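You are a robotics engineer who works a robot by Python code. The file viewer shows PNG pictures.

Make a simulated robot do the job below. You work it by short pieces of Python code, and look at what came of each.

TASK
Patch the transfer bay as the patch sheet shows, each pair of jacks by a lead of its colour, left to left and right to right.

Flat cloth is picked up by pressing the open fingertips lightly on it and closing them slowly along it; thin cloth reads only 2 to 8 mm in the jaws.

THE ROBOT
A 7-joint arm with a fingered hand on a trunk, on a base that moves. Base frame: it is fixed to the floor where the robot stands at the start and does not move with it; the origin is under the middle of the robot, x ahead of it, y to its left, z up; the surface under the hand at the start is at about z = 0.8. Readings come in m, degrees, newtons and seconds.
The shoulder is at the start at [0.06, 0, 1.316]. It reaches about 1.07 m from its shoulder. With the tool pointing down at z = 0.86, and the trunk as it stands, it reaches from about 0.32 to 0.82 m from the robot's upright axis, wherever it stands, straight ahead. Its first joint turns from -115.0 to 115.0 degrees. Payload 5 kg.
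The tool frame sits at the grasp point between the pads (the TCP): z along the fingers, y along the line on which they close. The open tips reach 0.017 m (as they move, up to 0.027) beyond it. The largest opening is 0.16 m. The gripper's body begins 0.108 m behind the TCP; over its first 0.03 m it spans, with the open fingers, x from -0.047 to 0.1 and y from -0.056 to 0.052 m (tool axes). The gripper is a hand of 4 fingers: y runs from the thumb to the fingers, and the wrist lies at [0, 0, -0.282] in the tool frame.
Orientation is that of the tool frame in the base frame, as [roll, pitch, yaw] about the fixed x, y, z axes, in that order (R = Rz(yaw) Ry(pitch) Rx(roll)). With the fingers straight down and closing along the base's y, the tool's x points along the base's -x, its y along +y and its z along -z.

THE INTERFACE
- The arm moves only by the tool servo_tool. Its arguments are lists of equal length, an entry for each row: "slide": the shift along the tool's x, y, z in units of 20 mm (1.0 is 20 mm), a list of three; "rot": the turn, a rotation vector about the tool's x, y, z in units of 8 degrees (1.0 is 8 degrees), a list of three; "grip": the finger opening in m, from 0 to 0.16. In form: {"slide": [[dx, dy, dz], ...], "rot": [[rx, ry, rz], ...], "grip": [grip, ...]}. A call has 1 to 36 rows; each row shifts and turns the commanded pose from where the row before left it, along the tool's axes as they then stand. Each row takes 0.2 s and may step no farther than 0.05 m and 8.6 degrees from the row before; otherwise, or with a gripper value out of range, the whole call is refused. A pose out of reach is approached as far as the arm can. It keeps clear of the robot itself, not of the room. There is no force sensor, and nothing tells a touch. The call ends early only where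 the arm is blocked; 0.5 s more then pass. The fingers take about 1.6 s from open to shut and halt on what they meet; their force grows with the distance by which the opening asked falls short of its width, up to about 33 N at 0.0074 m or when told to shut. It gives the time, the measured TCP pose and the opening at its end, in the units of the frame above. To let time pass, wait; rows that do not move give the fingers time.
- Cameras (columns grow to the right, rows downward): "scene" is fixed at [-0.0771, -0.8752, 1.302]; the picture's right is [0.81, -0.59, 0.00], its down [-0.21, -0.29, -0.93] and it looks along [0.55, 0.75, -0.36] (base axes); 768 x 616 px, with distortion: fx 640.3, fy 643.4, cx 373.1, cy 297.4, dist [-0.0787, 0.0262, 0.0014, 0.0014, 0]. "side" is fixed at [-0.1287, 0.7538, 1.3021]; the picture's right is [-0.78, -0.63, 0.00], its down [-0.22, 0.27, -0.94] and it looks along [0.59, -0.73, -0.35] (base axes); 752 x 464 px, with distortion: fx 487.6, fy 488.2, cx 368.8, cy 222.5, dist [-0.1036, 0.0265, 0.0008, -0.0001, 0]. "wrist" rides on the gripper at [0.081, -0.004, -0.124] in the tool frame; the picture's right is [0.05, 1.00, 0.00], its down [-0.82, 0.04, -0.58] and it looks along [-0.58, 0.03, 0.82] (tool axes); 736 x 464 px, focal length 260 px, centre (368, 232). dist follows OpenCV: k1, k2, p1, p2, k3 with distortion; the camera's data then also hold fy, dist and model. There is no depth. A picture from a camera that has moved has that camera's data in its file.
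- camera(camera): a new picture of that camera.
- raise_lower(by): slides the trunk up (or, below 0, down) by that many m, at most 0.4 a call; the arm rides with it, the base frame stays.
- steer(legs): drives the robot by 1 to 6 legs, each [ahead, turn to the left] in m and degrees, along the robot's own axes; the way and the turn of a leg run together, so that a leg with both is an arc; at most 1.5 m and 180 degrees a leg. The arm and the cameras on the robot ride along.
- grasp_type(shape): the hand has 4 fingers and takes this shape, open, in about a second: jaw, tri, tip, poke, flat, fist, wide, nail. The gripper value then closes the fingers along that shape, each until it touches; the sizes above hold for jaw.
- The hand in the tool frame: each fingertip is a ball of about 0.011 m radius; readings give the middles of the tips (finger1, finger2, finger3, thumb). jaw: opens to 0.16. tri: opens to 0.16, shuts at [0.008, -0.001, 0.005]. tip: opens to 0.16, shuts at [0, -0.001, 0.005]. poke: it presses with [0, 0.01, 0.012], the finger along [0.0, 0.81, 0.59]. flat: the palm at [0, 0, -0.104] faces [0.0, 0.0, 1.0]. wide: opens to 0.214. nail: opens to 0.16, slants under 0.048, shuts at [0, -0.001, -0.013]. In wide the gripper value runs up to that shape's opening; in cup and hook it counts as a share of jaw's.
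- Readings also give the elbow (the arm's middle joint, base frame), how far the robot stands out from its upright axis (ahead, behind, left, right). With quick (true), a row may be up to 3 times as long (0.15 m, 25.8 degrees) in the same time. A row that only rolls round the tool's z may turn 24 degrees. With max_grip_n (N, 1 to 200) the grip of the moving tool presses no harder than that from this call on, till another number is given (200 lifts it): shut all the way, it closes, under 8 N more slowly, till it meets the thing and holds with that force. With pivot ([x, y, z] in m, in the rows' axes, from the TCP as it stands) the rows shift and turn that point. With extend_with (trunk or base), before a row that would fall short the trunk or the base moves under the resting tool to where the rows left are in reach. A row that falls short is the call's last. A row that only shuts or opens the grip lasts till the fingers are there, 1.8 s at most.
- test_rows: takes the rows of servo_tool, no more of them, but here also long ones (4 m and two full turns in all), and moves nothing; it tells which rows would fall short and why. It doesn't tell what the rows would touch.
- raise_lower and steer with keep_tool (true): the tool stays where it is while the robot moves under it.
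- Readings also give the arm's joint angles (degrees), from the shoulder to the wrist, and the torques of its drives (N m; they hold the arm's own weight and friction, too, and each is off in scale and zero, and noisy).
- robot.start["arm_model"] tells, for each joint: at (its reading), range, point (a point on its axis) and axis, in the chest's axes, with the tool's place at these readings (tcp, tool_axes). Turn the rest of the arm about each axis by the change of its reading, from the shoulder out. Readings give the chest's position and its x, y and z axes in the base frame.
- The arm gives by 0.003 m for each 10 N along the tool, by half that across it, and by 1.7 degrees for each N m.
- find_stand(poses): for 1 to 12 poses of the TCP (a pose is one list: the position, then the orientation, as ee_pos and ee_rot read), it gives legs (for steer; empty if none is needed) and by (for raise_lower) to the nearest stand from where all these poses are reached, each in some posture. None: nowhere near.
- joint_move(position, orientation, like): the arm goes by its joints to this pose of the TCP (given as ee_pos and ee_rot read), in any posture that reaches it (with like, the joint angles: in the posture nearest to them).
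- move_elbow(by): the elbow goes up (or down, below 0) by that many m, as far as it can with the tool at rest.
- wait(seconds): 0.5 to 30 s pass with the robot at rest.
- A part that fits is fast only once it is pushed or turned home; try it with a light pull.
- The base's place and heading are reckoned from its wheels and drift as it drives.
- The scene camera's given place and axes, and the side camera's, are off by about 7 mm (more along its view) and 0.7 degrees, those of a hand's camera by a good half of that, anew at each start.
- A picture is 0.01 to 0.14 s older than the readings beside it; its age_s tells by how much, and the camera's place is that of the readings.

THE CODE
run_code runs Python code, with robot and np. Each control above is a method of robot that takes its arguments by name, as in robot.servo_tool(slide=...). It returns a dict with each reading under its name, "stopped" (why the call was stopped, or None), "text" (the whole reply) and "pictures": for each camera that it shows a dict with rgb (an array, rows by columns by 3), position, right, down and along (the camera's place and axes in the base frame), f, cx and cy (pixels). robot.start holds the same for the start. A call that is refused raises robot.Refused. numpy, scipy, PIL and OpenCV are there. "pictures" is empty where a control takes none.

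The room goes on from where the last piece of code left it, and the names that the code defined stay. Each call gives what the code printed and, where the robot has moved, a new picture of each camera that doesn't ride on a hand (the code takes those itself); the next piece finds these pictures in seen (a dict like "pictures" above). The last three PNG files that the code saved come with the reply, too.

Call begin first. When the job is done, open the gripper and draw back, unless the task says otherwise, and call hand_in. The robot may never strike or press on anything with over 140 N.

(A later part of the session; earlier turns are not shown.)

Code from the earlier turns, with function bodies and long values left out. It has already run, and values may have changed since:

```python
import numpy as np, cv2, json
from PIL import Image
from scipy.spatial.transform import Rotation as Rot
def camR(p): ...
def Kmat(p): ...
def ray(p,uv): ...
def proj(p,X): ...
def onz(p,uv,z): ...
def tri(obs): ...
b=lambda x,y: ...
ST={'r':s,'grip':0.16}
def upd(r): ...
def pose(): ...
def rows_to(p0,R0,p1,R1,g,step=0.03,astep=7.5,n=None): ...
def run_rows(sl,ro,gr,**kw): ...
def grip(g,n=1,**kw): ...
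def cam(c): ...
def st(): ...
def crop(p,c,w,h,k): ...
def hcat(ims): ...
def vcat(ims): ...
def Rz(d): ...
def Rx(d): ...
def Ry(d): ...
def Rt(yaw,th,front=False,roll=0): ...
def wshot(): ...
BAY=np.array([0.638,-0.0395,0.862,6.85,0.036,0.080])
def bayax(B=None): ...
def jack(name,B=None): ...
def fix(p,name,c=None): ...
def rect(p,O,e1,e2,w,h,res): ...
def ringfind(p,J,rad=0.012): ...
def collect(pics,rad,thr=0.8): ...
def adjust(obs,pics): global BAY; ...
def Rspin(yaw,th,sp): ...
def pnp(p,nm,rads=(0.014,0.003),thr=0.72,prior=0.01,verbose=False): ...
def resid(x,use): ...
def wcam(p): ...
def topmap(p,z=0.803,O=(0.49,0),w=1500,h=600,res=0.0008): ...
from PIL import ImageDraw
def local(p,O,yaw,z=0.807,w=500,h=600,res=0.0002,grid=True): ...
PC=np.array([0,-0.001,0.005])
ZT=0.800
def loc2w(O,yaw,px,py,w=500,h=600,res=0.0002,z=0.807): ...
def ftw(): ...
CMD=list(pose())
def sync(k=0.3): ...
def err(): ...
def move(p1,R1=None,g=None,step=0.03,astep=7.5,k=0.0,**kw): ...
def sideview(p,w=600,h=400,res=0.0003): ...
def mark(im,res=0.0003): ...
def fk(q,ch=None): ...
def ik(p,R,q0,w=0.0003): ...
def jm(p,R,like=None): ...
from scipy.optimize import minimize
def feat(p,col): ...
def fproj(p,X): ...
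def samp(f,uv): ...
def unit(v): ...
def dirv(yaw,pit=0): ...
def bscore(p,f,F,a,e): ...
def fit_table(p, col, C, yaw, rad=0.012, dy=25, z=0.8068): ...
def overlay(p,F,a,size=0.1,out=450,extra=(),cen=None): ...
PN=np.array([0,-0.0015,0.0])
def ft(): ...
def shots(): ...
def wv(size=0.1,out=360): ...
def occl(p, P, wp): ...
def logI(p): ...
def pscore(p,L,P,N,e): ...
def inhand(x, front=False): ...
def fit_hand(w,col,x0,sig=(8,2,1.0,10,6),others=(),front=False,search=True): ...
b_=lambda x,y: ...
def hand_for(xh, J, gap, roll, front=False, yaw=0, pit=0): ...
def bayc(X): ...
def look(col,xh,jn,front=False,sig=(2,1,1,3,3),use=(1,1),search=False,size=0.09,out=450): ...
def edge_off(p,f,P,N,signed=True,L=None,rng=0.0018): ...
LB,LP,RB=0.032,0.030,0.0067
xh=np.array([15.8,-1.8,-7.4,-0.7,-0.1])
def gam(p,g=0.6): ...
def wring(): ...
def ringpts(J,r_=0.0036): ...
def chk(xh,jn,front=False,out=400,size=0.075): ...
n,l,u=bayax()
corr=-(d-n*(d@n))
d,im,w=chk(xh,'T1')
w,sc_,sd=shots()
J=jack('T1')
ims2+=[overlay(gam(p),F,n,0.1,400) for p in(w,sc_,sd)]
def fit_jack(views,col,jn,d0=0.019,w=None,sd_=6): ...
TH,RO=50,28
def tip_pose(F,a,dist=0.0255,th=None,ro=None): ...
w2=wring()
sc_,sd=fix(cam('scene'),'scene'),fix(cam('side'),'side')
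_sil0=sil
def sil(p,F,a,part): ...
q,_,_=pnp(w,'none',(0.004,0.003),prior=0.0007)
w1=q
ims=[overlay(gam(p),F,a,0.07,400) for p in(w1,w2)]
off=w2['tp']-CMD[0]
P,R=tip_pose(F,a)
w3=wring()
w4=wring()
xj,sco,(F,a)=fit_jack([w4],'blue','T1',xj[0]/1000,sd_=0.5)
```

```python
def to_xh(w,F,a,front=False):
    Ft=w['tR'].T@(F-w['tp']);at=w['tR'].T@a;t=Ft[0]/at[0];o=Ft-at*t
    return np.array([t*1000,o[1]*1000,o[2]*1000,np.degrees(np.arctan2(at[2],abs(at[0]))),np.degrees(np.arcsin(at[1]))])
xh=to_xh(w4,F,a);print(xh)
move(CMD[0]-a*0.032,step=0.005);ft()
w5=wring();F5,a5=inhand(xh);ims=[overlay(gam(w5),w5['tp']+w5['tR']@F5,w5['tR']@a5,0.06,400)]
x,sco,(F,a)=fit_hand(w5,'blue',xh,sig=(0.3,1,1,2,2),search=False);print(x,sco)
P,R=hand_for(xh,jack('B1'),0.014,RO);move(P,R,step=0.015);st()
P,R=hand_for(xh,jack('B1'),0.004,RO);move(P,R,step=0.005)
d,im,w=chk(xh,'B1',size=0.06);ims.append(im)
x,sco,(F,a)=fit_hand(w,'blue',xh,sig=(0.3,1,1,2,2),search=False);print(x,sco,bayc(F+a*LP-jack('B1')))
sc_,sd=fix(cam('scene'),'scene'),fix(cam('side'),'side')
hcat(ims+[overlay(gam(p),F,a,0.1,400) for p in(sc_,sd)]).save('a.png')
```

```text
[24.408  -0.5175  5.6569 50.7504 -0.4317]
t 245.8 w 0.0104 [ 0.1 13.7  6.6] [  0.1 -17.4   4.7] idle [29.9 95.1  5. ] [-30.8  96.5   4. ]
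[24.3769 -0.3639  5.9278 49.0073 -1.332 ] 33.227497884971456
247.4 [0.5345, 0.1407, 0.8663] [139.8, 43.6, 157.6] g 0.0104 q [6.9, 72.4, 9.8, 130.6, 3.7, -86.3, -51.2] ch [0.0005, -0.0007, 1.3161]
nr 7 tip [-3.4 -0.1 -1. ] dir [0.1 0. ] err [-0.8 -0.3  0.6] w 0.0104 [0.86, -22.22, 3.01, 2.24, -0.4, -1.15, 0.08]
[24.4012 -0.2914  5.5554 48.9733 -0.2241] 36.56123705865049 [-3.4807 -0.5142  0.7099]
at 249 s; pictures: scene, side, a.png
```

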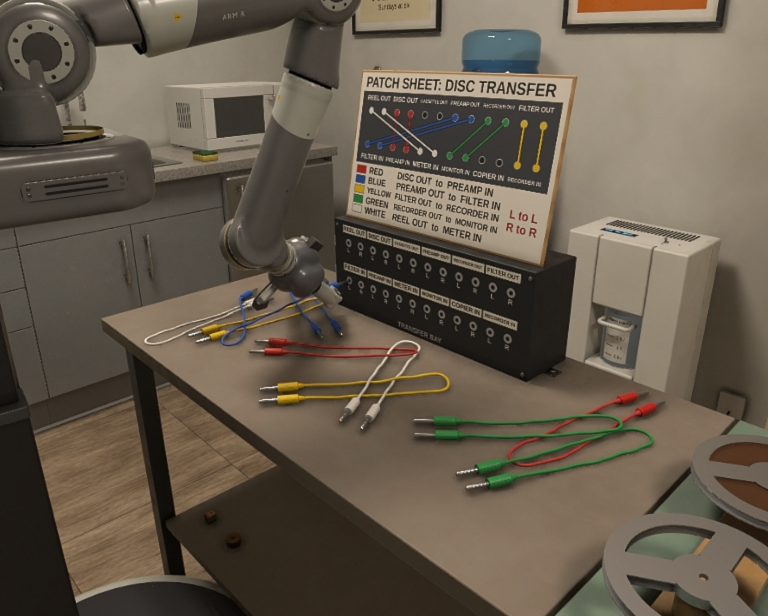

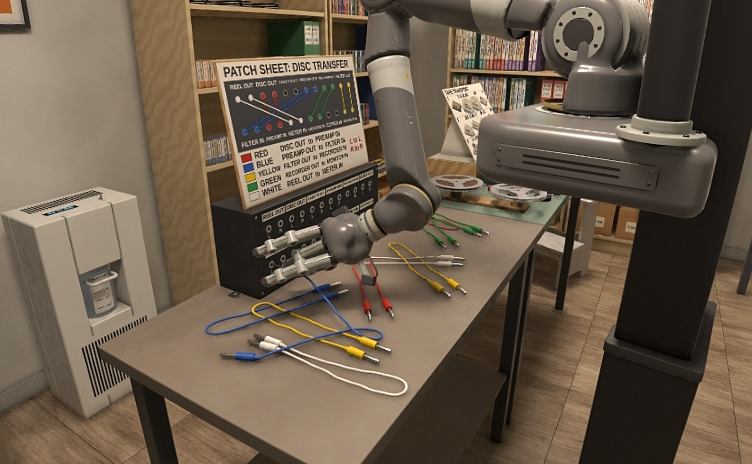

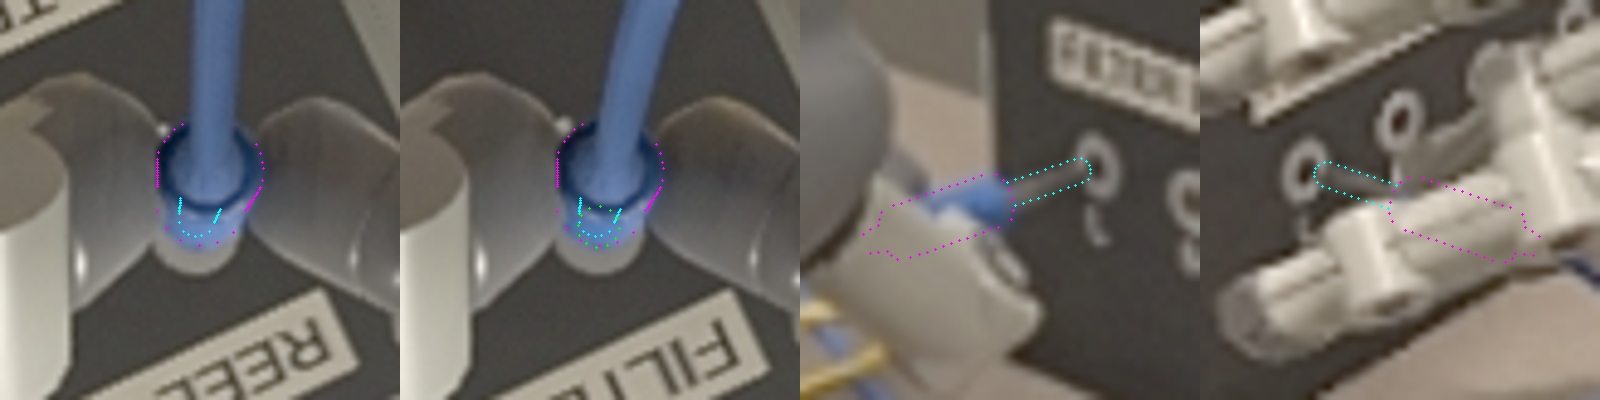

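```python
def jac(q):
    p,R,_=fk(q);J=[]
    for i in range(7):
        d=np.array(q,float);d[i]+=0.01;J.append((fk(d)[0]-p)/np.radians(0.01))
    return np.array(J)
SGT=np.array([0.6,0.7,0.45,0.45,0.08,0.1,0.1])
def tau(): return np.array(ST['r']['joint torques'])
def force(t0):
    J=jac(ST['r']['joint angles']);return -np.linalg.lstsq(J/SGT[:,None],(tau()-t0)/SGT,rcond=None)[0]
t0=tau();ims=[]
for gap in(-0.002,-0.006,-0.012,-0.018,-0.024,-0.027,-0.029,-0.031,-0.033):
    P,R=hand_for(xh,jack('B1'),gap,RO);move(P,R,step=0.002)
    d,im,w=chk(xh,'B1',size=0.06,out=300);f=bayc(force(t0))/1000;print(gap,f.round(1));ims.append(im)
    if np.linalg.norm(f)>14:break
sc_,sd=fix(cam('scene'),'scene'),fix(cam('side'),'side');F=jack('B1')
vcat([hcat(ims[-5:]),hcat([overlay(gam(p),F,n,0.1,400) for p in(sc_,sd)])]).save('a.png')
```

```text
nr 7 tip [ 2.4 -0.3 -1.2] dir [0.1 0.1] err [ 0.9  0.  -1. ] w 0.0104 [0.71, -22.09, 3.2, 2.13, -0.29, -1.27, 0.05]
-0.002 [-0.3  0.3 -0.3]
nr 7 tip [ 6.4  0.3 -0.7] dir [0.1 0.1] err [ 1.   0.2 -0.9] w 0.0104 [0.77, -21.96, 2.59, 2.23, -0.33, -1.15, 0.13]
-0.006 [ 0.2  0.4 -0.1]
nr 8 tip [11.2  0.1 -1.6] dir [0.1 0. ] err [-0.9 -1.  -1.9] w 0.0105 [0.72, -24.06, 2.38, 0.17, -0.22, -1.27, 0.2]
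-0.012 [-3.8 -0.2  1.5]
nr 7 tip [15.9  0.7 -1.2] dir [ 0.2 -0. ] err [-2.2  0.4 -1.3] w 0.0103 [1.0, -24.09, 2.75, 0.24, -0.17, -1.47, 0.15]
-0.018 [-3.6  0.2  0.3]
nr 7 tip [20.5  0.5 -1. ] dir [ 0.2 -0.1] err [-3.5 -1.4 -0.5] w 0.0104 [1.23, -26.13, 3.21, -2.5, 0.07, -1.84, 0.14]
-0.024 [-9.  -0.3  1.7]
nr 7 tip [21.8  0.7 -1.2] dir [ 0.2 -0.2] err [-5.1 -0.2 -1.8] w 0.0104 [1.25, -27.12, 3.59, -4.17, 0.19, -2.08, 0.15]
-0.027 [-12.4  -0.8   2.7]
nr 7 tip [22.2  0.7 -1.4] dir [ 0.3 -0.2] err [-6.9 -0.1 -1.3] w 0.0108 [0.92, -28.6, 4.4, -4.95, 0.16, -2.48, 0.07]
-0.029 [-14.   -1.2   1.8]
at 256 s; pictures: scene, side, a.png
```

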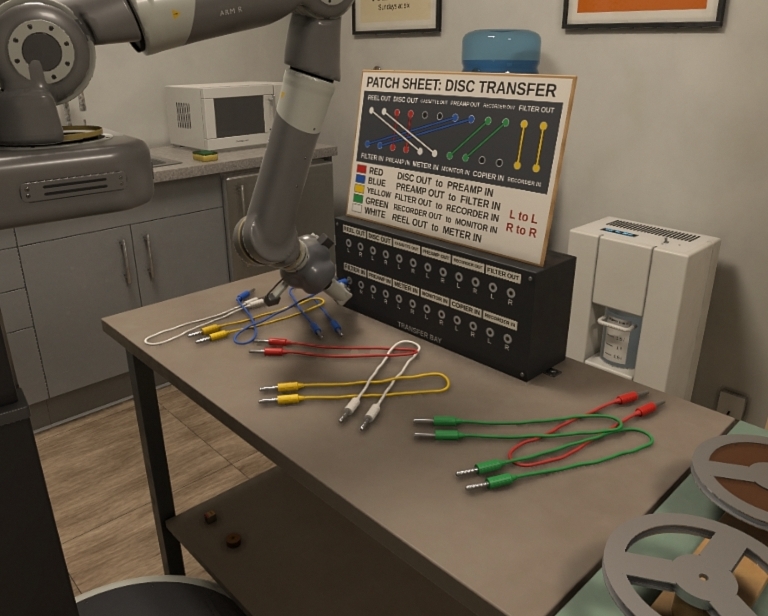

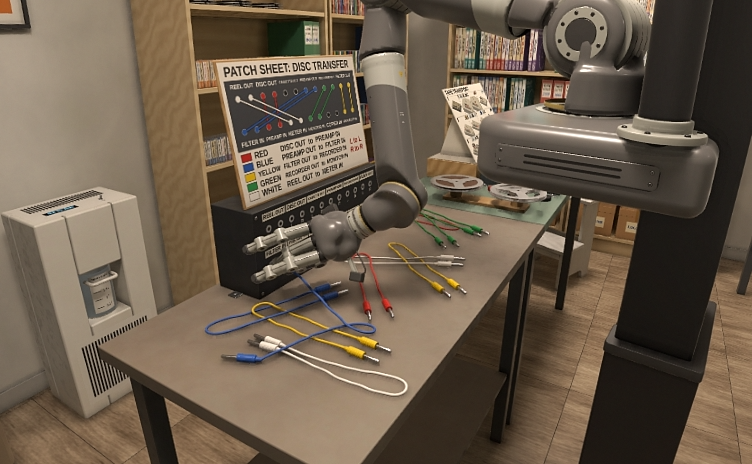

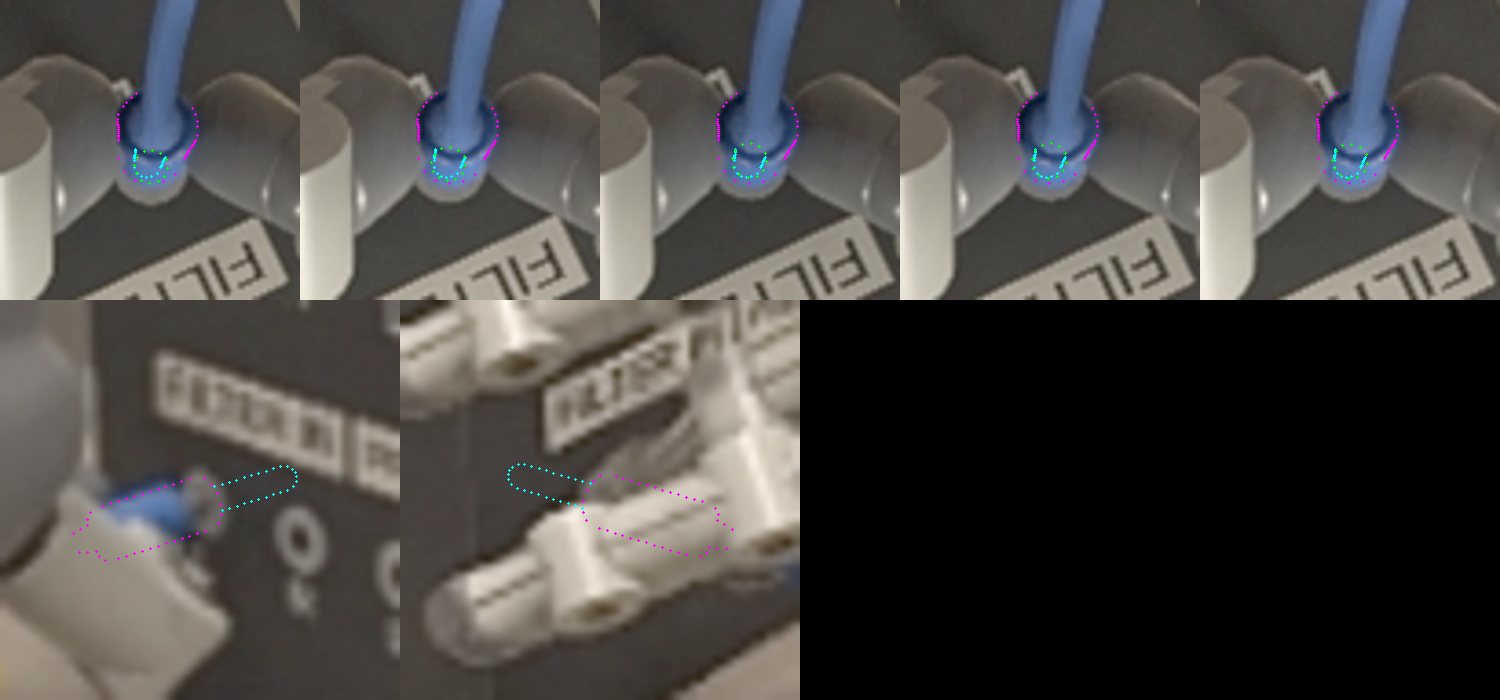

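```python
grip(0.0,max_grip_n=30);upd(robot.wait(seconds=0.5));ft();ims=[]
for gap in(-0.031,-0.033,-0.035,-0.037,-0.039,-0.041,-0.043):
    P,R=hand_for(xh,jack('B1'),gap,RO);move(P,R,step=0.002)
    d,im,w=chk(xh,'B1',size=0.06,out=300);f=bayc(force(t0))/1000;print(gap,f.round(1));ims.append(im)
    if np.linalg.norm(f)>28 or (d@n>0.028 and f[0]<-12):break
sc_,sd=fix(cam('scene'),'scene'),fix(cam('side'),'side');F=jack('B1');ft()
vcat([hcat(ims[-5:]),hcat([overlay(gam(p),F,n,0.1,400) for p in(sc_,sd)])]).save('a.png')
```

```text
t 256.8 w 0.0113 [ 0.  13.9  4. ] [  0.1 -15.6   2.9] idle [29.4 94.8  3.7] [-30.1  95.2   4.1]
nr 7 tip [25.8  0.9 -1.5] dir [ 0.2 -0.3] err [-5.   0.5 -0.5] w 0.0113 [1.57, -27.23, 3.42, -3.14, 0.06, -2.15, 0.11]
-0.031 [-9.8 -0.2  0.6]
nr 7 tip [27.   0.9 -1.5] dir [ 0.2 -0.3] err [-4.8  0.3 -0.6] w 0.0113 [1.27, -27.15, 2.98, -3.99, 0.18, -2.03, 0.21]
-0.033 [-11.7  -0.5   2.4]
nr 7 tip [29.4  0.8 -1.5] dir [ 0.3 -0.2] err [-4.3 -0.4 -1.4] w 0.0113 [0.98, -26.8, 3.59, -4.0, 0.22, -2.0, 0.08]
-0.035 [-12.3  -0.9   3.1]
t 258.8 w 0.0113 [ 0.  13.9  4. ] [  0.1 -15.6   2.9] idle [29.4 94.8  3.7] [-30.1  95.2   4.1]
at 259 s; pictures: scene, side, a.png
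```

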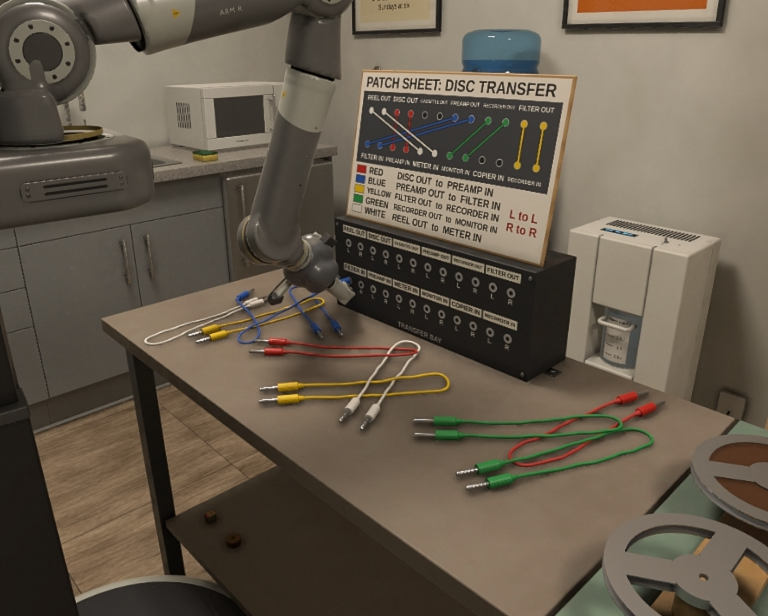

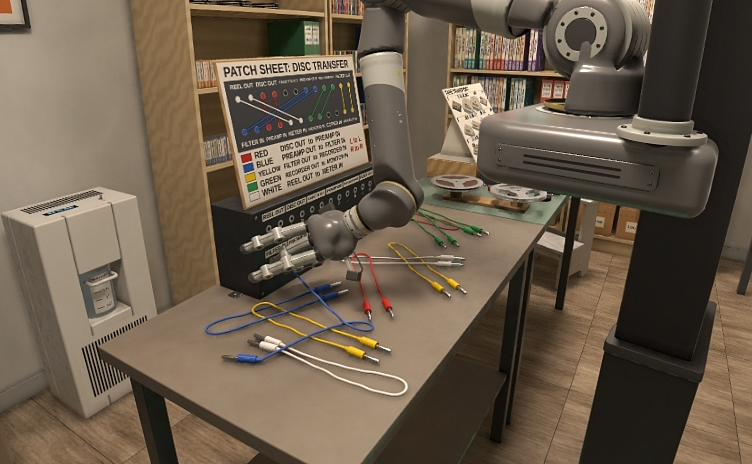

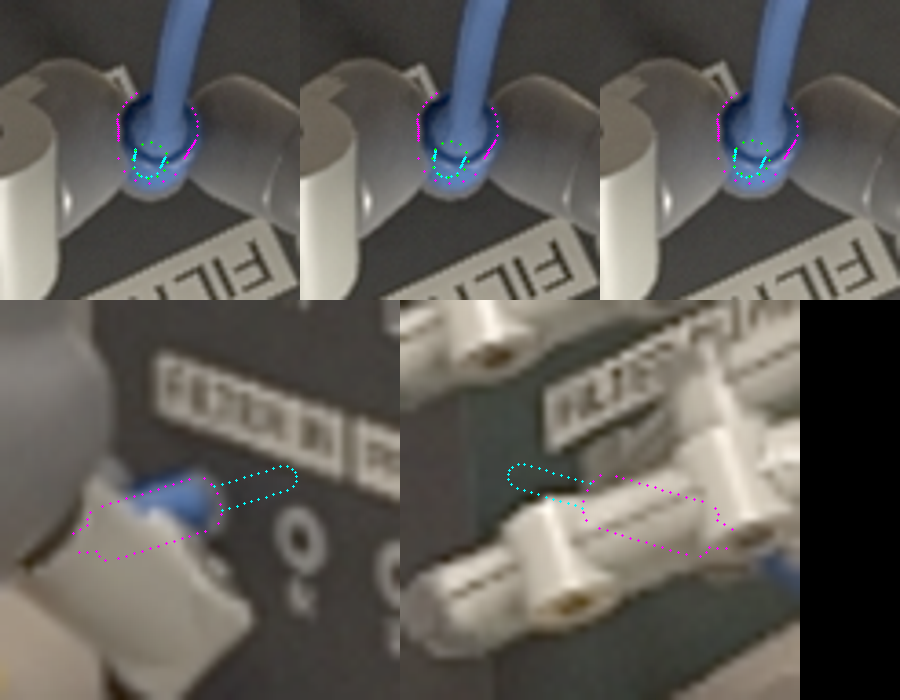

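```python
for gap in(-0.037,-0.039,-0.041,-0.043,-0.045):
    P,R=hand_for(xh,jack('B1'),gap,RO);move(P,R,step=0.002)
    d,im,w=chk(xh,'B1',size=0.06,out=300);f=bayc(force(t0))/1000;print(gap,f.round(1))
    if np.linalg.norm(f)>20:break
ft()
P,R=hand_for(xh,jack('B1'),-(d@n),RO);move(P,R,step=0.003)
grip(0.024);P,R=CMD;move(P-R[:,2]*0.04,step=0.012);w1=wring()
move(P-R[:,2]*0.06+[0,0,0.03],Rt(7,30,False,10));w2=wring();sc_,sd=fix(cam('scene'),'scene'),fix(cam('side'),'side')
xj,sco,(F,a)=fit_jack([w1,w2],'blue','B1',0.028);print(xj,sco)
xj,sco,_=fit_jack([sc_,sd],'blue','B1',0.028);print(xj,sco)
hcat([overlay(gam(p),F,a,0.08,400) for p in(w1,w2,sc_,sd)]).save('a.png')
```

```text
nr 7 tip [30.6  0.9 -1.6] dir [ 0.2 -0.3] err [-6.5  0.1 -0.3] w 0.0114 [0.61, -27.32, 4.0, -4.43, 0.05, -2.12, 0.19]
-0.037 [-13.2  -1.7   3.3]
nr 7 tip [33.   0.8 -1.4] dir [ 0.3 -0.2] err [-5.5 -0.3 -1.2] w 0.0113 [1.08, -27.52, 3.53, -4.41, 0.22, -2.28, 0.14]
-0.039 [-12.6  -0.6   1.8]
nr 7 tip [33.1  0.8 -1.5] dir [ 0.2 -0.3] err [-7.1 -0.2 -1.5] w 0.0117 [0.96, -28.09, 4.12, -7.0, 0.28, -2.46, 0.18]
-0.041 [-18.1  -2.2   4.7]
nr 7 tip [33.4  0.8 -1.8] dir [ 0.3 -0.4] err [-9.  -0.2 -1.5] w 0.012 [1.59, -30.05, 4.76, -9.17, 0.56, -2.94, 0.09]
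-0.043 [-22.2  -2.1   4.7]
t 261.3 w 0.012 [ 0.  13.9  4. ] [  0.1 -15.6   2.9] idle [29.4 94.8  3.7] [-30.1  95.2   4.1]
[31.0506 -3.4553  0.4208] 33.29512766284123
[30.2005  0.4958  0.5054] 17.714335490613227
at 266 s; pictures: scene, side, a.png
```

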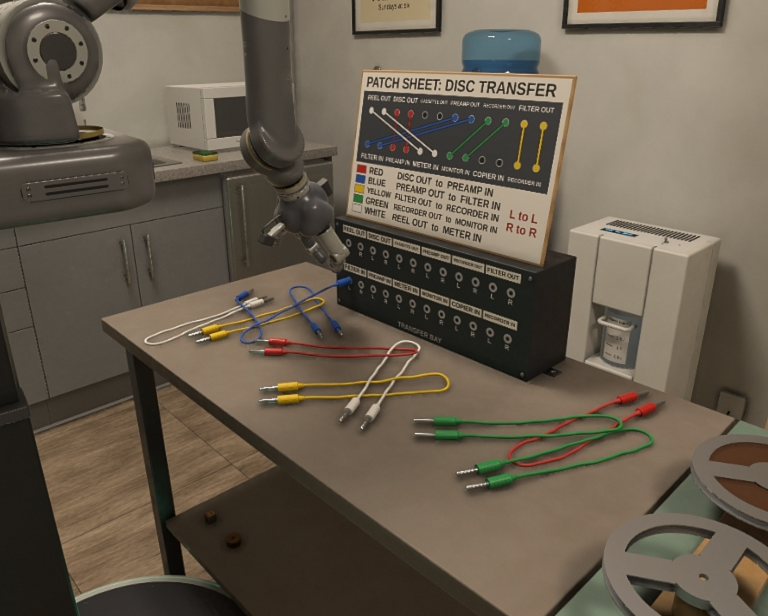

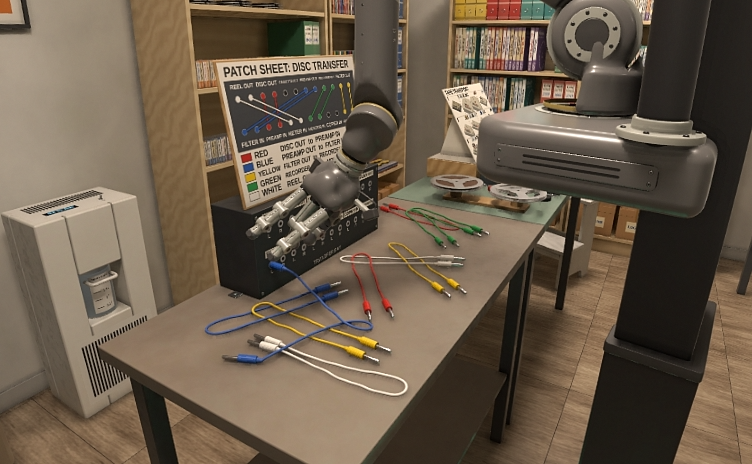

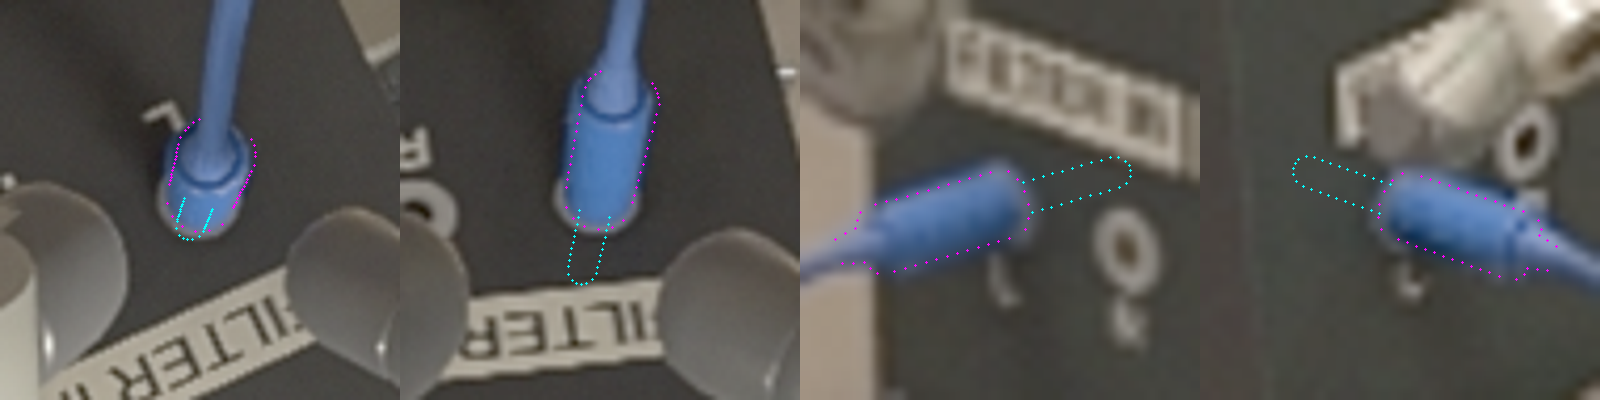

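```python
from scipy.ndimage import maximum_filter
def feat(p,col):
    I=cv2.GaussianBlur(p['rgb'].astype(np.float32),(0,0),0.5)+6;r,g,b=I[...,0],I[...,1],I[...,2];S=r+g+b
    if col=='white': return np.log(np.minimum(np.minimum(r,g),b*1.15))/0.7
    raw,sc={'blue':(b-r+0.03*S,0.25),'red':(r-g-0.08*S,0.3),'green':(g-r+0.01*S,0.22),'yellow':(g-b-0.08*S,0.2)}[col]
    nm=cv2.GaussianBlur(maximum_filter(raw,7),(0,0),1.5)
    return np.clip(np.minimum(raw/S/sc,raw/(0.85*np.maximum(nm,0)+3)),0,1)
xj,sco,(F,a)=fit_jack([w1,w2],'blue','B1',0.028);print(xj,sco,w1['nr'],w2['nr'])
MO=np.array([0.50,-0.06,0.804]);MW,MH,MR=1500,680,0.0008
def m2w(px,py): return MO+np.array([-(py-(MH-1)/2)*MR,-(px-(MW-1)/2)*MR,0])
def mosaic(ws,grid=True):
    best=np.full((MH,MW),-1e9);out=np.zeros((MH,MW,3),np.uint8)
    X=MO+(np.arange(MW)-(MW-1)/2)[None,:,None]*MR*np.array([0,-1.,0])+(np.arange(MH)-(MH-1)/2)[:,None,None]*MR*np.array([-1.,0,0])
    for p in ws:
        uv=fproj(p,X);U,V_=uv[...,0],uv[...,1]
        ok=(U>2)&(U<733)&(V_>1)&((V_<150)|((V_<350)&(((U>285)&(U<455))|(U<90)|(U>665))))&((X-p['position'])@p['along']>0.05)
        sc=np.where(ok,-np.linalg.norm((X-p['position'])[...,:2],axis=2),-1e9);im=cv2.remap(p['rgb'],U.astype(np.float32),V_.astype(np.float32),cv2.INTER_CUBIC)
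        m=sc>best;out[m]=im[m];best[m]=sc[m]
    im=Image.fromarray((255*(out/255.)**0.8).astype(np.uint8));d=ImageDraw.Draw(im)
    for xx_ in np.arange(0.25,0.78,0.05):
        py=(MO[0]-xx_)/MR+(MH-1)/2;d.text((2,py-5),'%.2f'%xx_,fill=(0,255,255))
        for yy_ in np.arange(-0.65,0.52,0.05):
            px=(MO[1]-yy_)/MR+(MW-1)/2;d.ellipse((px-1,py-1,px+1,py+1),fill=(0,255,255))
            if xx_<0.26:d.text((px-12,MH-12),'%.2f'%yy_,fill=(0,255,255))
    return im
def survey(pts,z=1.0,th=8):
    ws=[]
    if ST['r']['shape']!='tip':upd(robot.grasp_type(shape='tip'))
    for x_,y_ in pts:
        move([x_,y_,z],Rt(7,th),g=0.16,step=0.04);upd(robot.wait(seconds=0.5));ws.append(wcam(wshot()))
    return ws
move([0.50,0.15,1.0],Rt(7,8))
ws=survey([(0.50,0.27),(0.40,0.25),(0.40,0.0),(0.52,0.0),(0.54,-0.3),(0.42,-0.3)]);st()
mosaic(ws).save('a.png')
```

```text
[29.228  -0.4293 -0.7678] 38.15765740005025 10 13
279.0 [0.4191, -0.3004, 0.9989] [180.0, 8.0, -173.1] g 0.1597 q [64.9, 35.6, 24.3, 122.6, -27.8, 23.9, -128.2] ch [0.0001, -0.0012, 1.3159]
at 279 s; pictures: scene, side, a.png
```

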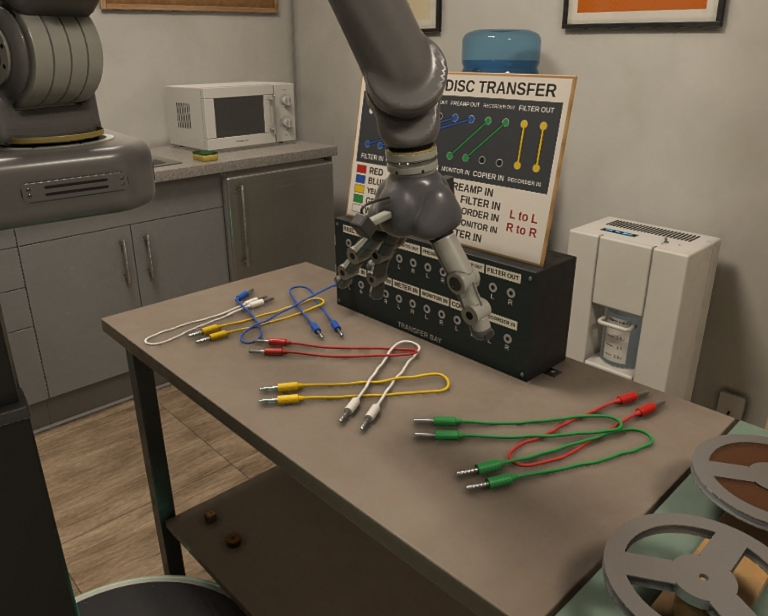

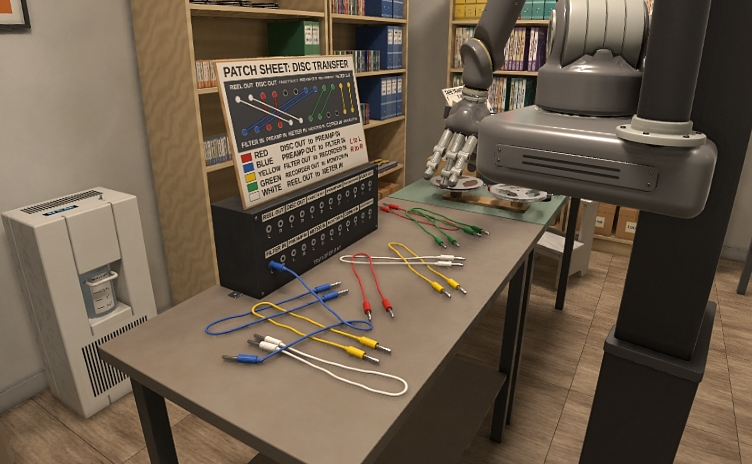

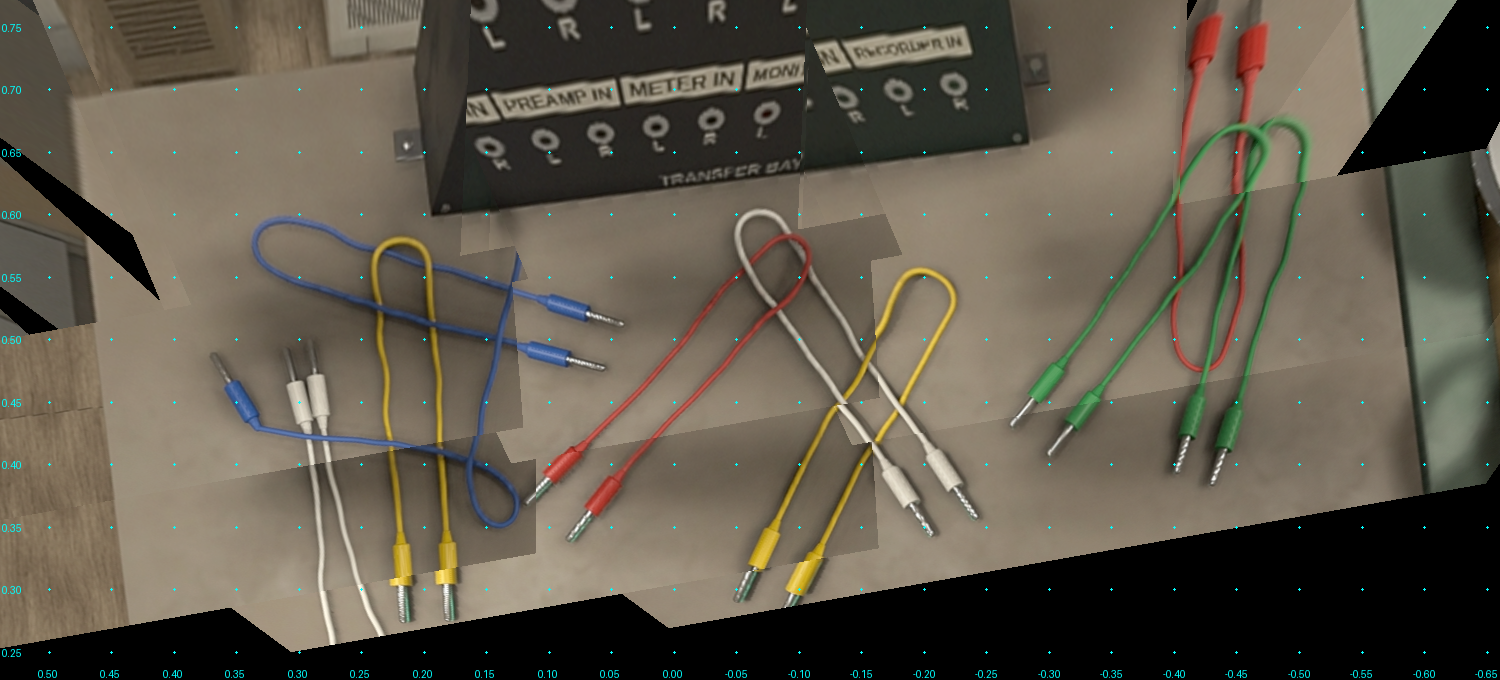

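```python
def spheres():
    f=np.array(ST['r']['fingertips']);g=ST['r']['grip_width']
    S=[(0,0,-.135,.05),(-.04,0,-.125,.012),(-.04,0,-.155,.012),(.081,-.004,-.124,.026),(0,0,-.2,.04),(0,0,-.282,.06),(0,-.062-g/4,-.052,.02)]
    for sx in(-.03,.03):S+=[(sx,.03,-.11,.017),(sx,.075,-.06,.014),(sx,.1,-.03,.013)]
    return np.array(S+[tuple(t)+(.012,) for t in f])
def boxd(X,lo,hi): return np.linalg.norm(np.maximum(np.maximum(lo-X,X-hi),0),axis=-1)
def env_d(X):
    B=(X-BAY[:3])@np.array(bayax()).T
    d1=boxd(B,np.array([0,-.238,-.07]),np.array([.125,.238,.124]))
    c,s_=np.cos(0.173),np.sin(0.173);Y=B-[.026,0,.126];Y=np.stack([Y[:,0]*c-Y[:,2]*s_,Y[:,1],Y[:,0]*s_+Y[:,2]*c],1)
    d2=boxd(Y,np.array([0,-.236,0]),np.array([.012,.236,.288]))
    d3=boxd(X,np.array([.3,-1.3,.5]),np.array([1.,-.60,.90]))
    return np.minimum(np.minimum(d1,d2),d3)
def clear(p,R,S=None):
    S=spheres() if S is None else S
    d=env_d(p+S[:,:3]@R.T)-S[:,3];return d.min(),int(d.argmin())
_move=move
def move(p1,R1=None,g=None,margin=0.004,**kw):
    p0,R0=CMD;R1=R0 if R1 is None else R1;p1=np.array(p1,float);rv=Rot.from_matrix(R0.T@R1).as_rotvec();S=spheres()
    c=[clear(p0+(p1-p0)*t,R0@Rot.from_rotvec(rv*t).as_matrix(),S) for t in np.linspace(0,1,25)]
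    if min(c[1:])[0]<min(margin,c[0][0]-0.0005): raise RuntimeError('clearance %s'%(min(c),))
    if not _move(p1,R1,g,**kw): raise RuntimeError('fell short')
def cur_yaw():
    y=CMD[1][:,1];return np.degrees(np.arctan2(-y[0],y[1]))   # yaw of the pin for the camera-behind hold
def path(pts,step=0.035,astep=8,g=None):
    # pts: list of (p,R); one run of rows through all
    if g is not None:ST['grip']=g
    sl=[];ro=[];gr=[];p0,R0=CMD;S=spheres()
    for p1,R1 in pts:
        p1=np.array(p1,float);rv=Rot.from_matrix(R0.T@R1).as_rotvec()
        c=[clear(p0+(p1-p0)*t,R0@Rot.from_rotvec(rv*t).as_matrix(),S) for t in np.linspace(0,1,15)]
        if min(c[1:])[0]<min(0.006,c[0][0]-0.0005): raise RuntimeError('clearance %s at %s'%(min(c),p1))
        a_,b_,c_=rows_to(p0,R0,p1,R1,ST['grip'],step,astep);sl+=a_;ro+=b_;gr+=c_;p0,R0=p1,R1
    for i in range(0,len(sl),36):
        r=upd(robot.servo_tool(slide=sl[i:i+36],rot=ro[i:i+36],grip=gr[i:i+36]))
        if r.get('stopped') or 'fell short' in r['text'] or 'falls short' in r['text']:break
    CMD[:]=[p0,R0];e,ea=err()
    if r.get('stopped') or np.linalg.norm(e)>12 or np.linalg.norm(ea)>5:
        CMD[:]=list(pose());print(r['text']);raise RuntimeError('fell short')
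    sync(0.25)
def turn_to(p1,yaw1,dirn=0,th=0,**kw):
    # upright turn to camera-behind yaw1; dirn +1 ccw, -1 cw, 0 shortest
    y0=cur_yaw();d=(yaw1-y0+180)%360-180
    if dirn>0 and d<-1:d+=360
    if dirn<0 and d>1:d-=360
    k=max(1,int(np.ceil(abs(d)/48)));p0=CMD[0];p1=np.array(p1,float)
    path([(p0+(p1-p0)*(i+1)/k,Rt(y0+d*(i+1)/k,th*(i+1)/k)) for i in range(k)],**kw)
def shape(sh,g):
    if ST['r']['shape']!=sh:upd(robot.grasp_type(shape=sh))
    grip(g)
def see(col,C,yaw,rad=0.012,dy=25,size=0.16):
    w=wcam(wshot());C,yw,sc=fit_table(w,col,C,yaw,rad,dy);print('plug',col,C.round(4),round(yw,1),'score',round(sc,2))
    return C,yw,sc,overlay(gam(w),C+dirv(yw)*LB/2,dirv(yw),size,400,cen=C)
def drag(col,C,yw,front,dl,fwd=0.0,along=0.002,g=0.021,dyaw=0):
    # cage the plug and slide it dl to its left (+) or right (-)
    a=dirv(yw);lft=dirv(yw+90);R=Rt(yw,0,front);G=C+a*along+lft*np.sign(dl)*0.002;G[2]=ZT+0.0165
    move(G-R@PC+[0,0,0.018],R,g=g);t0=tau();move(G-R@PC,step=0.008);print('down',err()[0].round(1),force(t0).round(1))
    G2=G+lft*(dl+np.sign(dl)*0.004)+a*fwd;R2=Rt(yw+dyaw,0,front)
    move(G2-R2@PC,R2,step=0.006,astep=3);print('slid',err()[0].round(1))
    G2=G2-lft*np.sign(dl)*0.004;move(G2-R2@PC);move(G2-R2@PC+[0,0,0.045],step=0.015)
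    return see(col,G2,yw+dyaw,0.02,40)
grip(0.03)
turn_to([0.47,0.10,0.93],77);st()
move([0.485,0.10,0.86],k=0.3)
C,yw,sc,im0=see('blue',(0.489,0.10),-103)
C,yw,sc,im1=drag('blue',C,yw,True,-0.038,along=0.0);st()
hcat([im0,im1]).save('a.png')
```

```text
284.8 [0.469, 0.1011, 0.9282] [-179.8, 0.0, -102.9] g 0.0312 q [4.1, 43.3, 19.7, 124.4, -50.6, 22.2, -118.8] ch [-0.0001, -0.001, 1.3159]
plug blue [0.4887 0.0999 0.8068] -104.8 score 0.6
down [ 1.  -0.  -1.4] [ 0.4 -0.1 -1.3]
slid [-0.4 -1.  -0.3]
plug blue [0.4525 0.1105 0.8068] -121.6 score 0.58
291.0 [0.4482, 0.1107, 0.8661] [-179.7, 0.1, -104.7] g 0.0204 q [-7.0, 50.3, 9.1, 123.9, -53.0, 10.4, -104.9] ch [-0.0002, -0.0011, 1.3158]
at 291 s; pictures: scene, side, a.png
```

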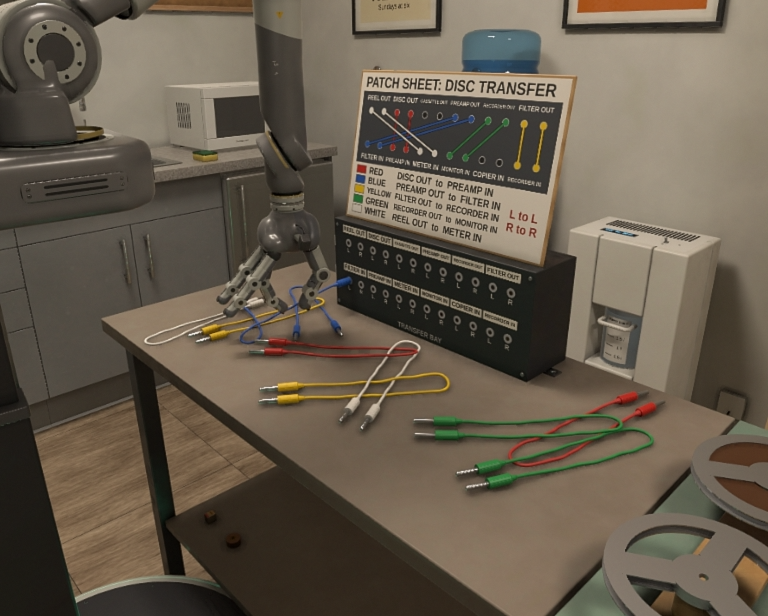

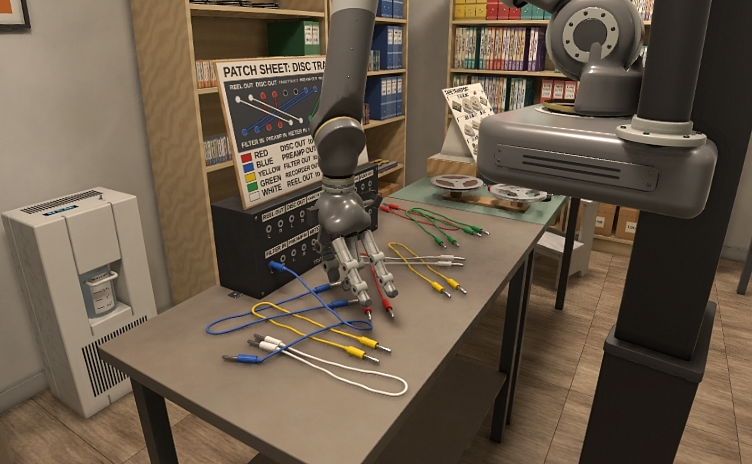

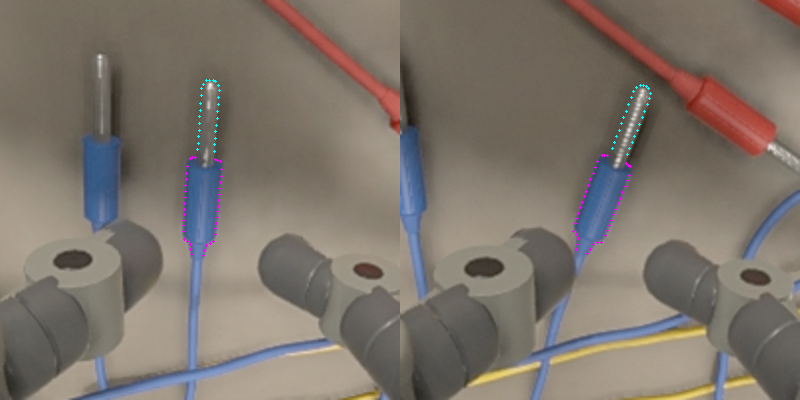

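```python
def hold_fit(col,x0,out=400,**kw):
    w=wcam(wshot());x,sco,(F,a)=fit_hand(w,col,x0,**kw);print('in hand',x.round(1),round(sco,1),'w',ST['r']['grip_width'])
    return x,overlay(gam(w),F,a,0.09,out,cen=F+a*0.002)
def nailpick(col,C,yw,back=0.004,th=0,roll=0,front=False,g=0.024,dz=-0.003,lift=0.05,relook=True):
    ims=[];R=Rt(yw,th,front,roll);G=np.array([C[0],C[1],ZT+0.04])-dirv(yw)*back
    move(G-R@PN,R,g=g,k=0.3)
    if relook:
        C,yw,sc,im=see(col,C,yw,0.006,12,0.2);ims.append(im)
        if sc<0.3: hcat(ims).save('a.png');raise RuntimeError('plug not seen')
    R=Rt(yw,th,front,roll);G=C-dirv(yw)*back
    G[2]=ZT+0.014;move(G-R@PN,R,step=0.013);t0=tau()
    G[2]=ZT+dz;move(G-R@PN,R,step=0.005);z=pose()[0][2];print('down z',round(z,4),err()[0].round(1),force(t0).round(1),ftw()[:,2])
    if z>ZT+0.0035:
        ims.append(wv(0.2,400));G[2]=ZT+0.04;move(G-R@PN,R,step=0.01);hcat(ims).save('a.png');raise RuntimeError('held up')
    grip(0.0,max_grip_n=5);print('shut',ST['r']['grip_width'])
    G[2]=ZT+0.013;move(G-R@PN,R,step=0.008);print('lift',ST['r']['grip_width'])
    grip(0.0,max_grip_n=15)
    G[2]=ZT+lift;move(G-R@PN,R,step=0.012);ft()
    x,im=hold_fit(col,[16+back*1000,-1.8,-7.4,th,0],sig=(4,1,0.4,6,3),front=front);ims.append(im)
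    return x,ims
move([0.44,0.11,0.91]);shape('nail',0.024);turn_to([0.45,0.11,0.91],yw,-1);st()
xh,ims=nailpick('blue',C,yw);hcat(ims).save('a.png')
```

```text
301.1 [0.4508, 0.1088, 0.9094] [179.9, 0.2, 58.1] g 0.0241 q [-28.0, 44.3, -12.9, 125.9, 35.9, 15.8, 7.6] ch [0.0002, -0.0012, 1.3159]
plug blue [0.4524 0.1103 0.8068] -121.5 score 0.61
down z 0.7981 [0.3 1.2 1.1] [-0.1  1.   4.4] [0.8131 0.8099 0.8107 0.8128]
shut 0.0144
lift 0.0084
t 307.7 w 0.0062 [  0.   12.  -11.7] [ -0.1 -16.8 -14.3] idle [30.1 94.4  5.7] [-29.8  93.7   4.8]
in hand [20.1 -2.1 -7.4 -0.5 -0.2] 33.7 w 0.0062
at 308 s; pictures: scene, side, a.png
```

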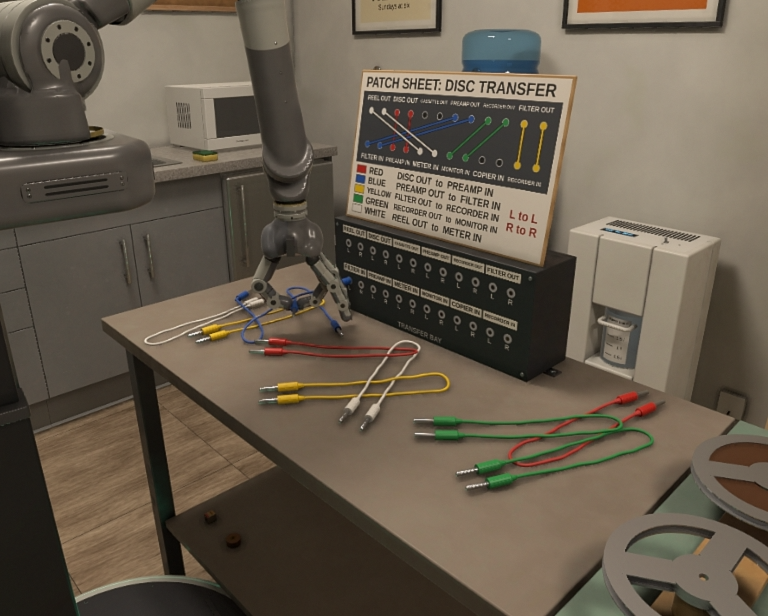

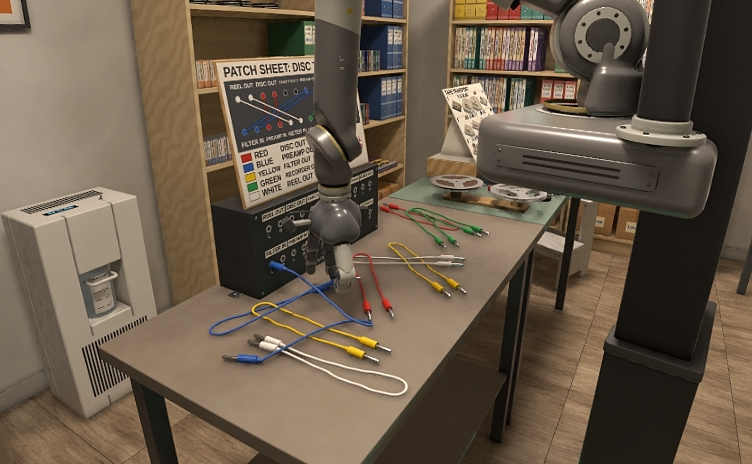

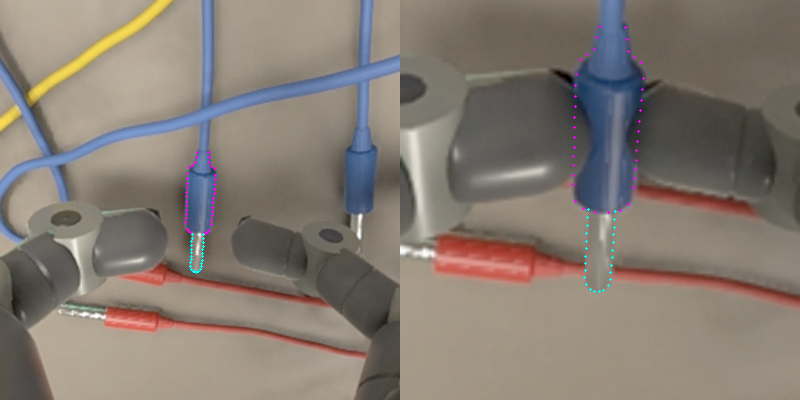

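```python
def advance(xh,jn,roll,gaps,corr,t0,fmax,col=None,show=(),front=False):
    ims=[];log=[]
    for gap in gaps:
        P,R=hand_for(xh,jack(jn)+corr,gap,roll);move(P,R,step=0.0025,margin=-0.02)
        f=bayc(force(t0))/1000
        w=wring();F,a=inhand(xh);F=w['tp']+w['tR']@F;a=w['tR']@a;d=F+a*LP-jack(jn)
        log.append('%d: tip %s F %s'%(-gap*1000,bayc(d).round(1),f.round(0)))
        if gap in show or np.linalg.norm(f)>fmax(d@n): ims.append(overlay(gam(w),F,a,0.075,300,[ringpts(jack(jn))]))
        if np.linalg.norm(f)>fmax(d@n): print(' | '.join(log));return False,d,ims,w
    print(' | '.join(log));return True,d,ims,w
def align(xh,jn,roll,gap=0.005):
    P,R=hand_for(xh,jack(jn),gap,roll);move(P,R,step=0.008,margin=-0.005)
    d,im,w=chk(xh,jn,out=300);corr=-(d-n*(d@n))*0.9
    if w['nr']==0 or np.linalg.norm(corr)>0.004: im.save('a.png');raise RuntimeError('align')
    return corr,im,w
def park(col,xh,jn,roll=45,depth=0.019):
    corr,im,w=align(xh,jn,roll);t0=tau()
    x,sco,_=fit_body(w,col,xh);print('body check',(x-xh).round(1),round(sco))
    ok,d,ims,w=advance(xh,jn,roll,[-0.001,-0.005,-0.009,-0.015,-depth-0.001],corr,t0,lambda dp:4.5 if dp<0.009 else 11,show=(-0.001,-0.009,-depth-0.001))
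    return ok,d,[im]+ims,w
_pscore=pscore
def fit_body(w,col,xh,sig=(1.5,1,0.4,2,2)):
    global pscore
    pscore=lambda p,L,P,N,e:np.zeros(len(P))
    try: return fit_hand(w,col,xh,sig=sig,search=False)
    finally: pscore=_pscore
move([0.45,0.07,0.88],step=0.015);turn_to([0.47,0.03,0.91],7,1,astep=6);st()
xh2,im=hold_fit('blue',xh,sig=(3,1,0.4,5,3));ims=[im]
print([clear(*hand_for(xh2,jack('T4'),g_,45)) for g_ in(0.03,0,-0.01,-0.02,-0.03)])
P,R=hand_for(xh2,jack('T4'),0.035,45);move(P,R,step=0.015,astep=6,k=0.3);st()
xh=xh2
ok,d,i2,w=park('blue',xh,'T4');print(ok);hcat(ims+i2).save('a.png')
```

```text
314.4 [0.4705, 0.0312, 0.91] [-180.0, 0.0, -173.0] g 0.0062 q [1.9, 43.6, 6.6, 125.2, -25.2, 14.2, -76.6] ch [-0.0001, -0.001, 1.3163]
in hand [21.2 -2.2 -7.3  0.  -0.3] 41.9 w 0.0062
[(np.float64(0.04219227859879618), 15), (np.float64(0.01482119912529982), 15), (np.float64(0.007499605383583109), 15), (np.float64(0.0035271535611632633), 15), (np.float64(0.0008824021898976298), 6)]
317.2 [0.5318, 0.0408, 0.9424] [135.0, 0.5, -173.2] g 0.0061 q [53.9, 70.6, 45.3, 102.9, -20.0, 49.1, -127.9] ch [0.0001, -0.0008, 1.3157]
nr 5 tip [-4.4 -0.2 -0.1] dir [ 0.3 -0. ] err [-0.  -1.1  1. ] w 0.0061 [1.48, -24.34, 11.14, -1.21, 1.14, 0.97, 0.07]
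body check [-0.8  0.2  0.   0.   0. ] 17
1: tip [1.1 0.7 0.3] F [ 1.  1. -0.] | 5: tip [5.4 0.3 0.5] F [ 0.  1. -1.] | 9: tip [ 9.6  0.4 -0.1] F [-0.  0. -0.] | 15: tip [13.5  0.2 -0.1] F [-4. -0. -0.] | 20: tip [18.4  0.4 -0.6] F [-3.  1. -2.]
True
at 323 s; pictures: scene, side, a.png
```

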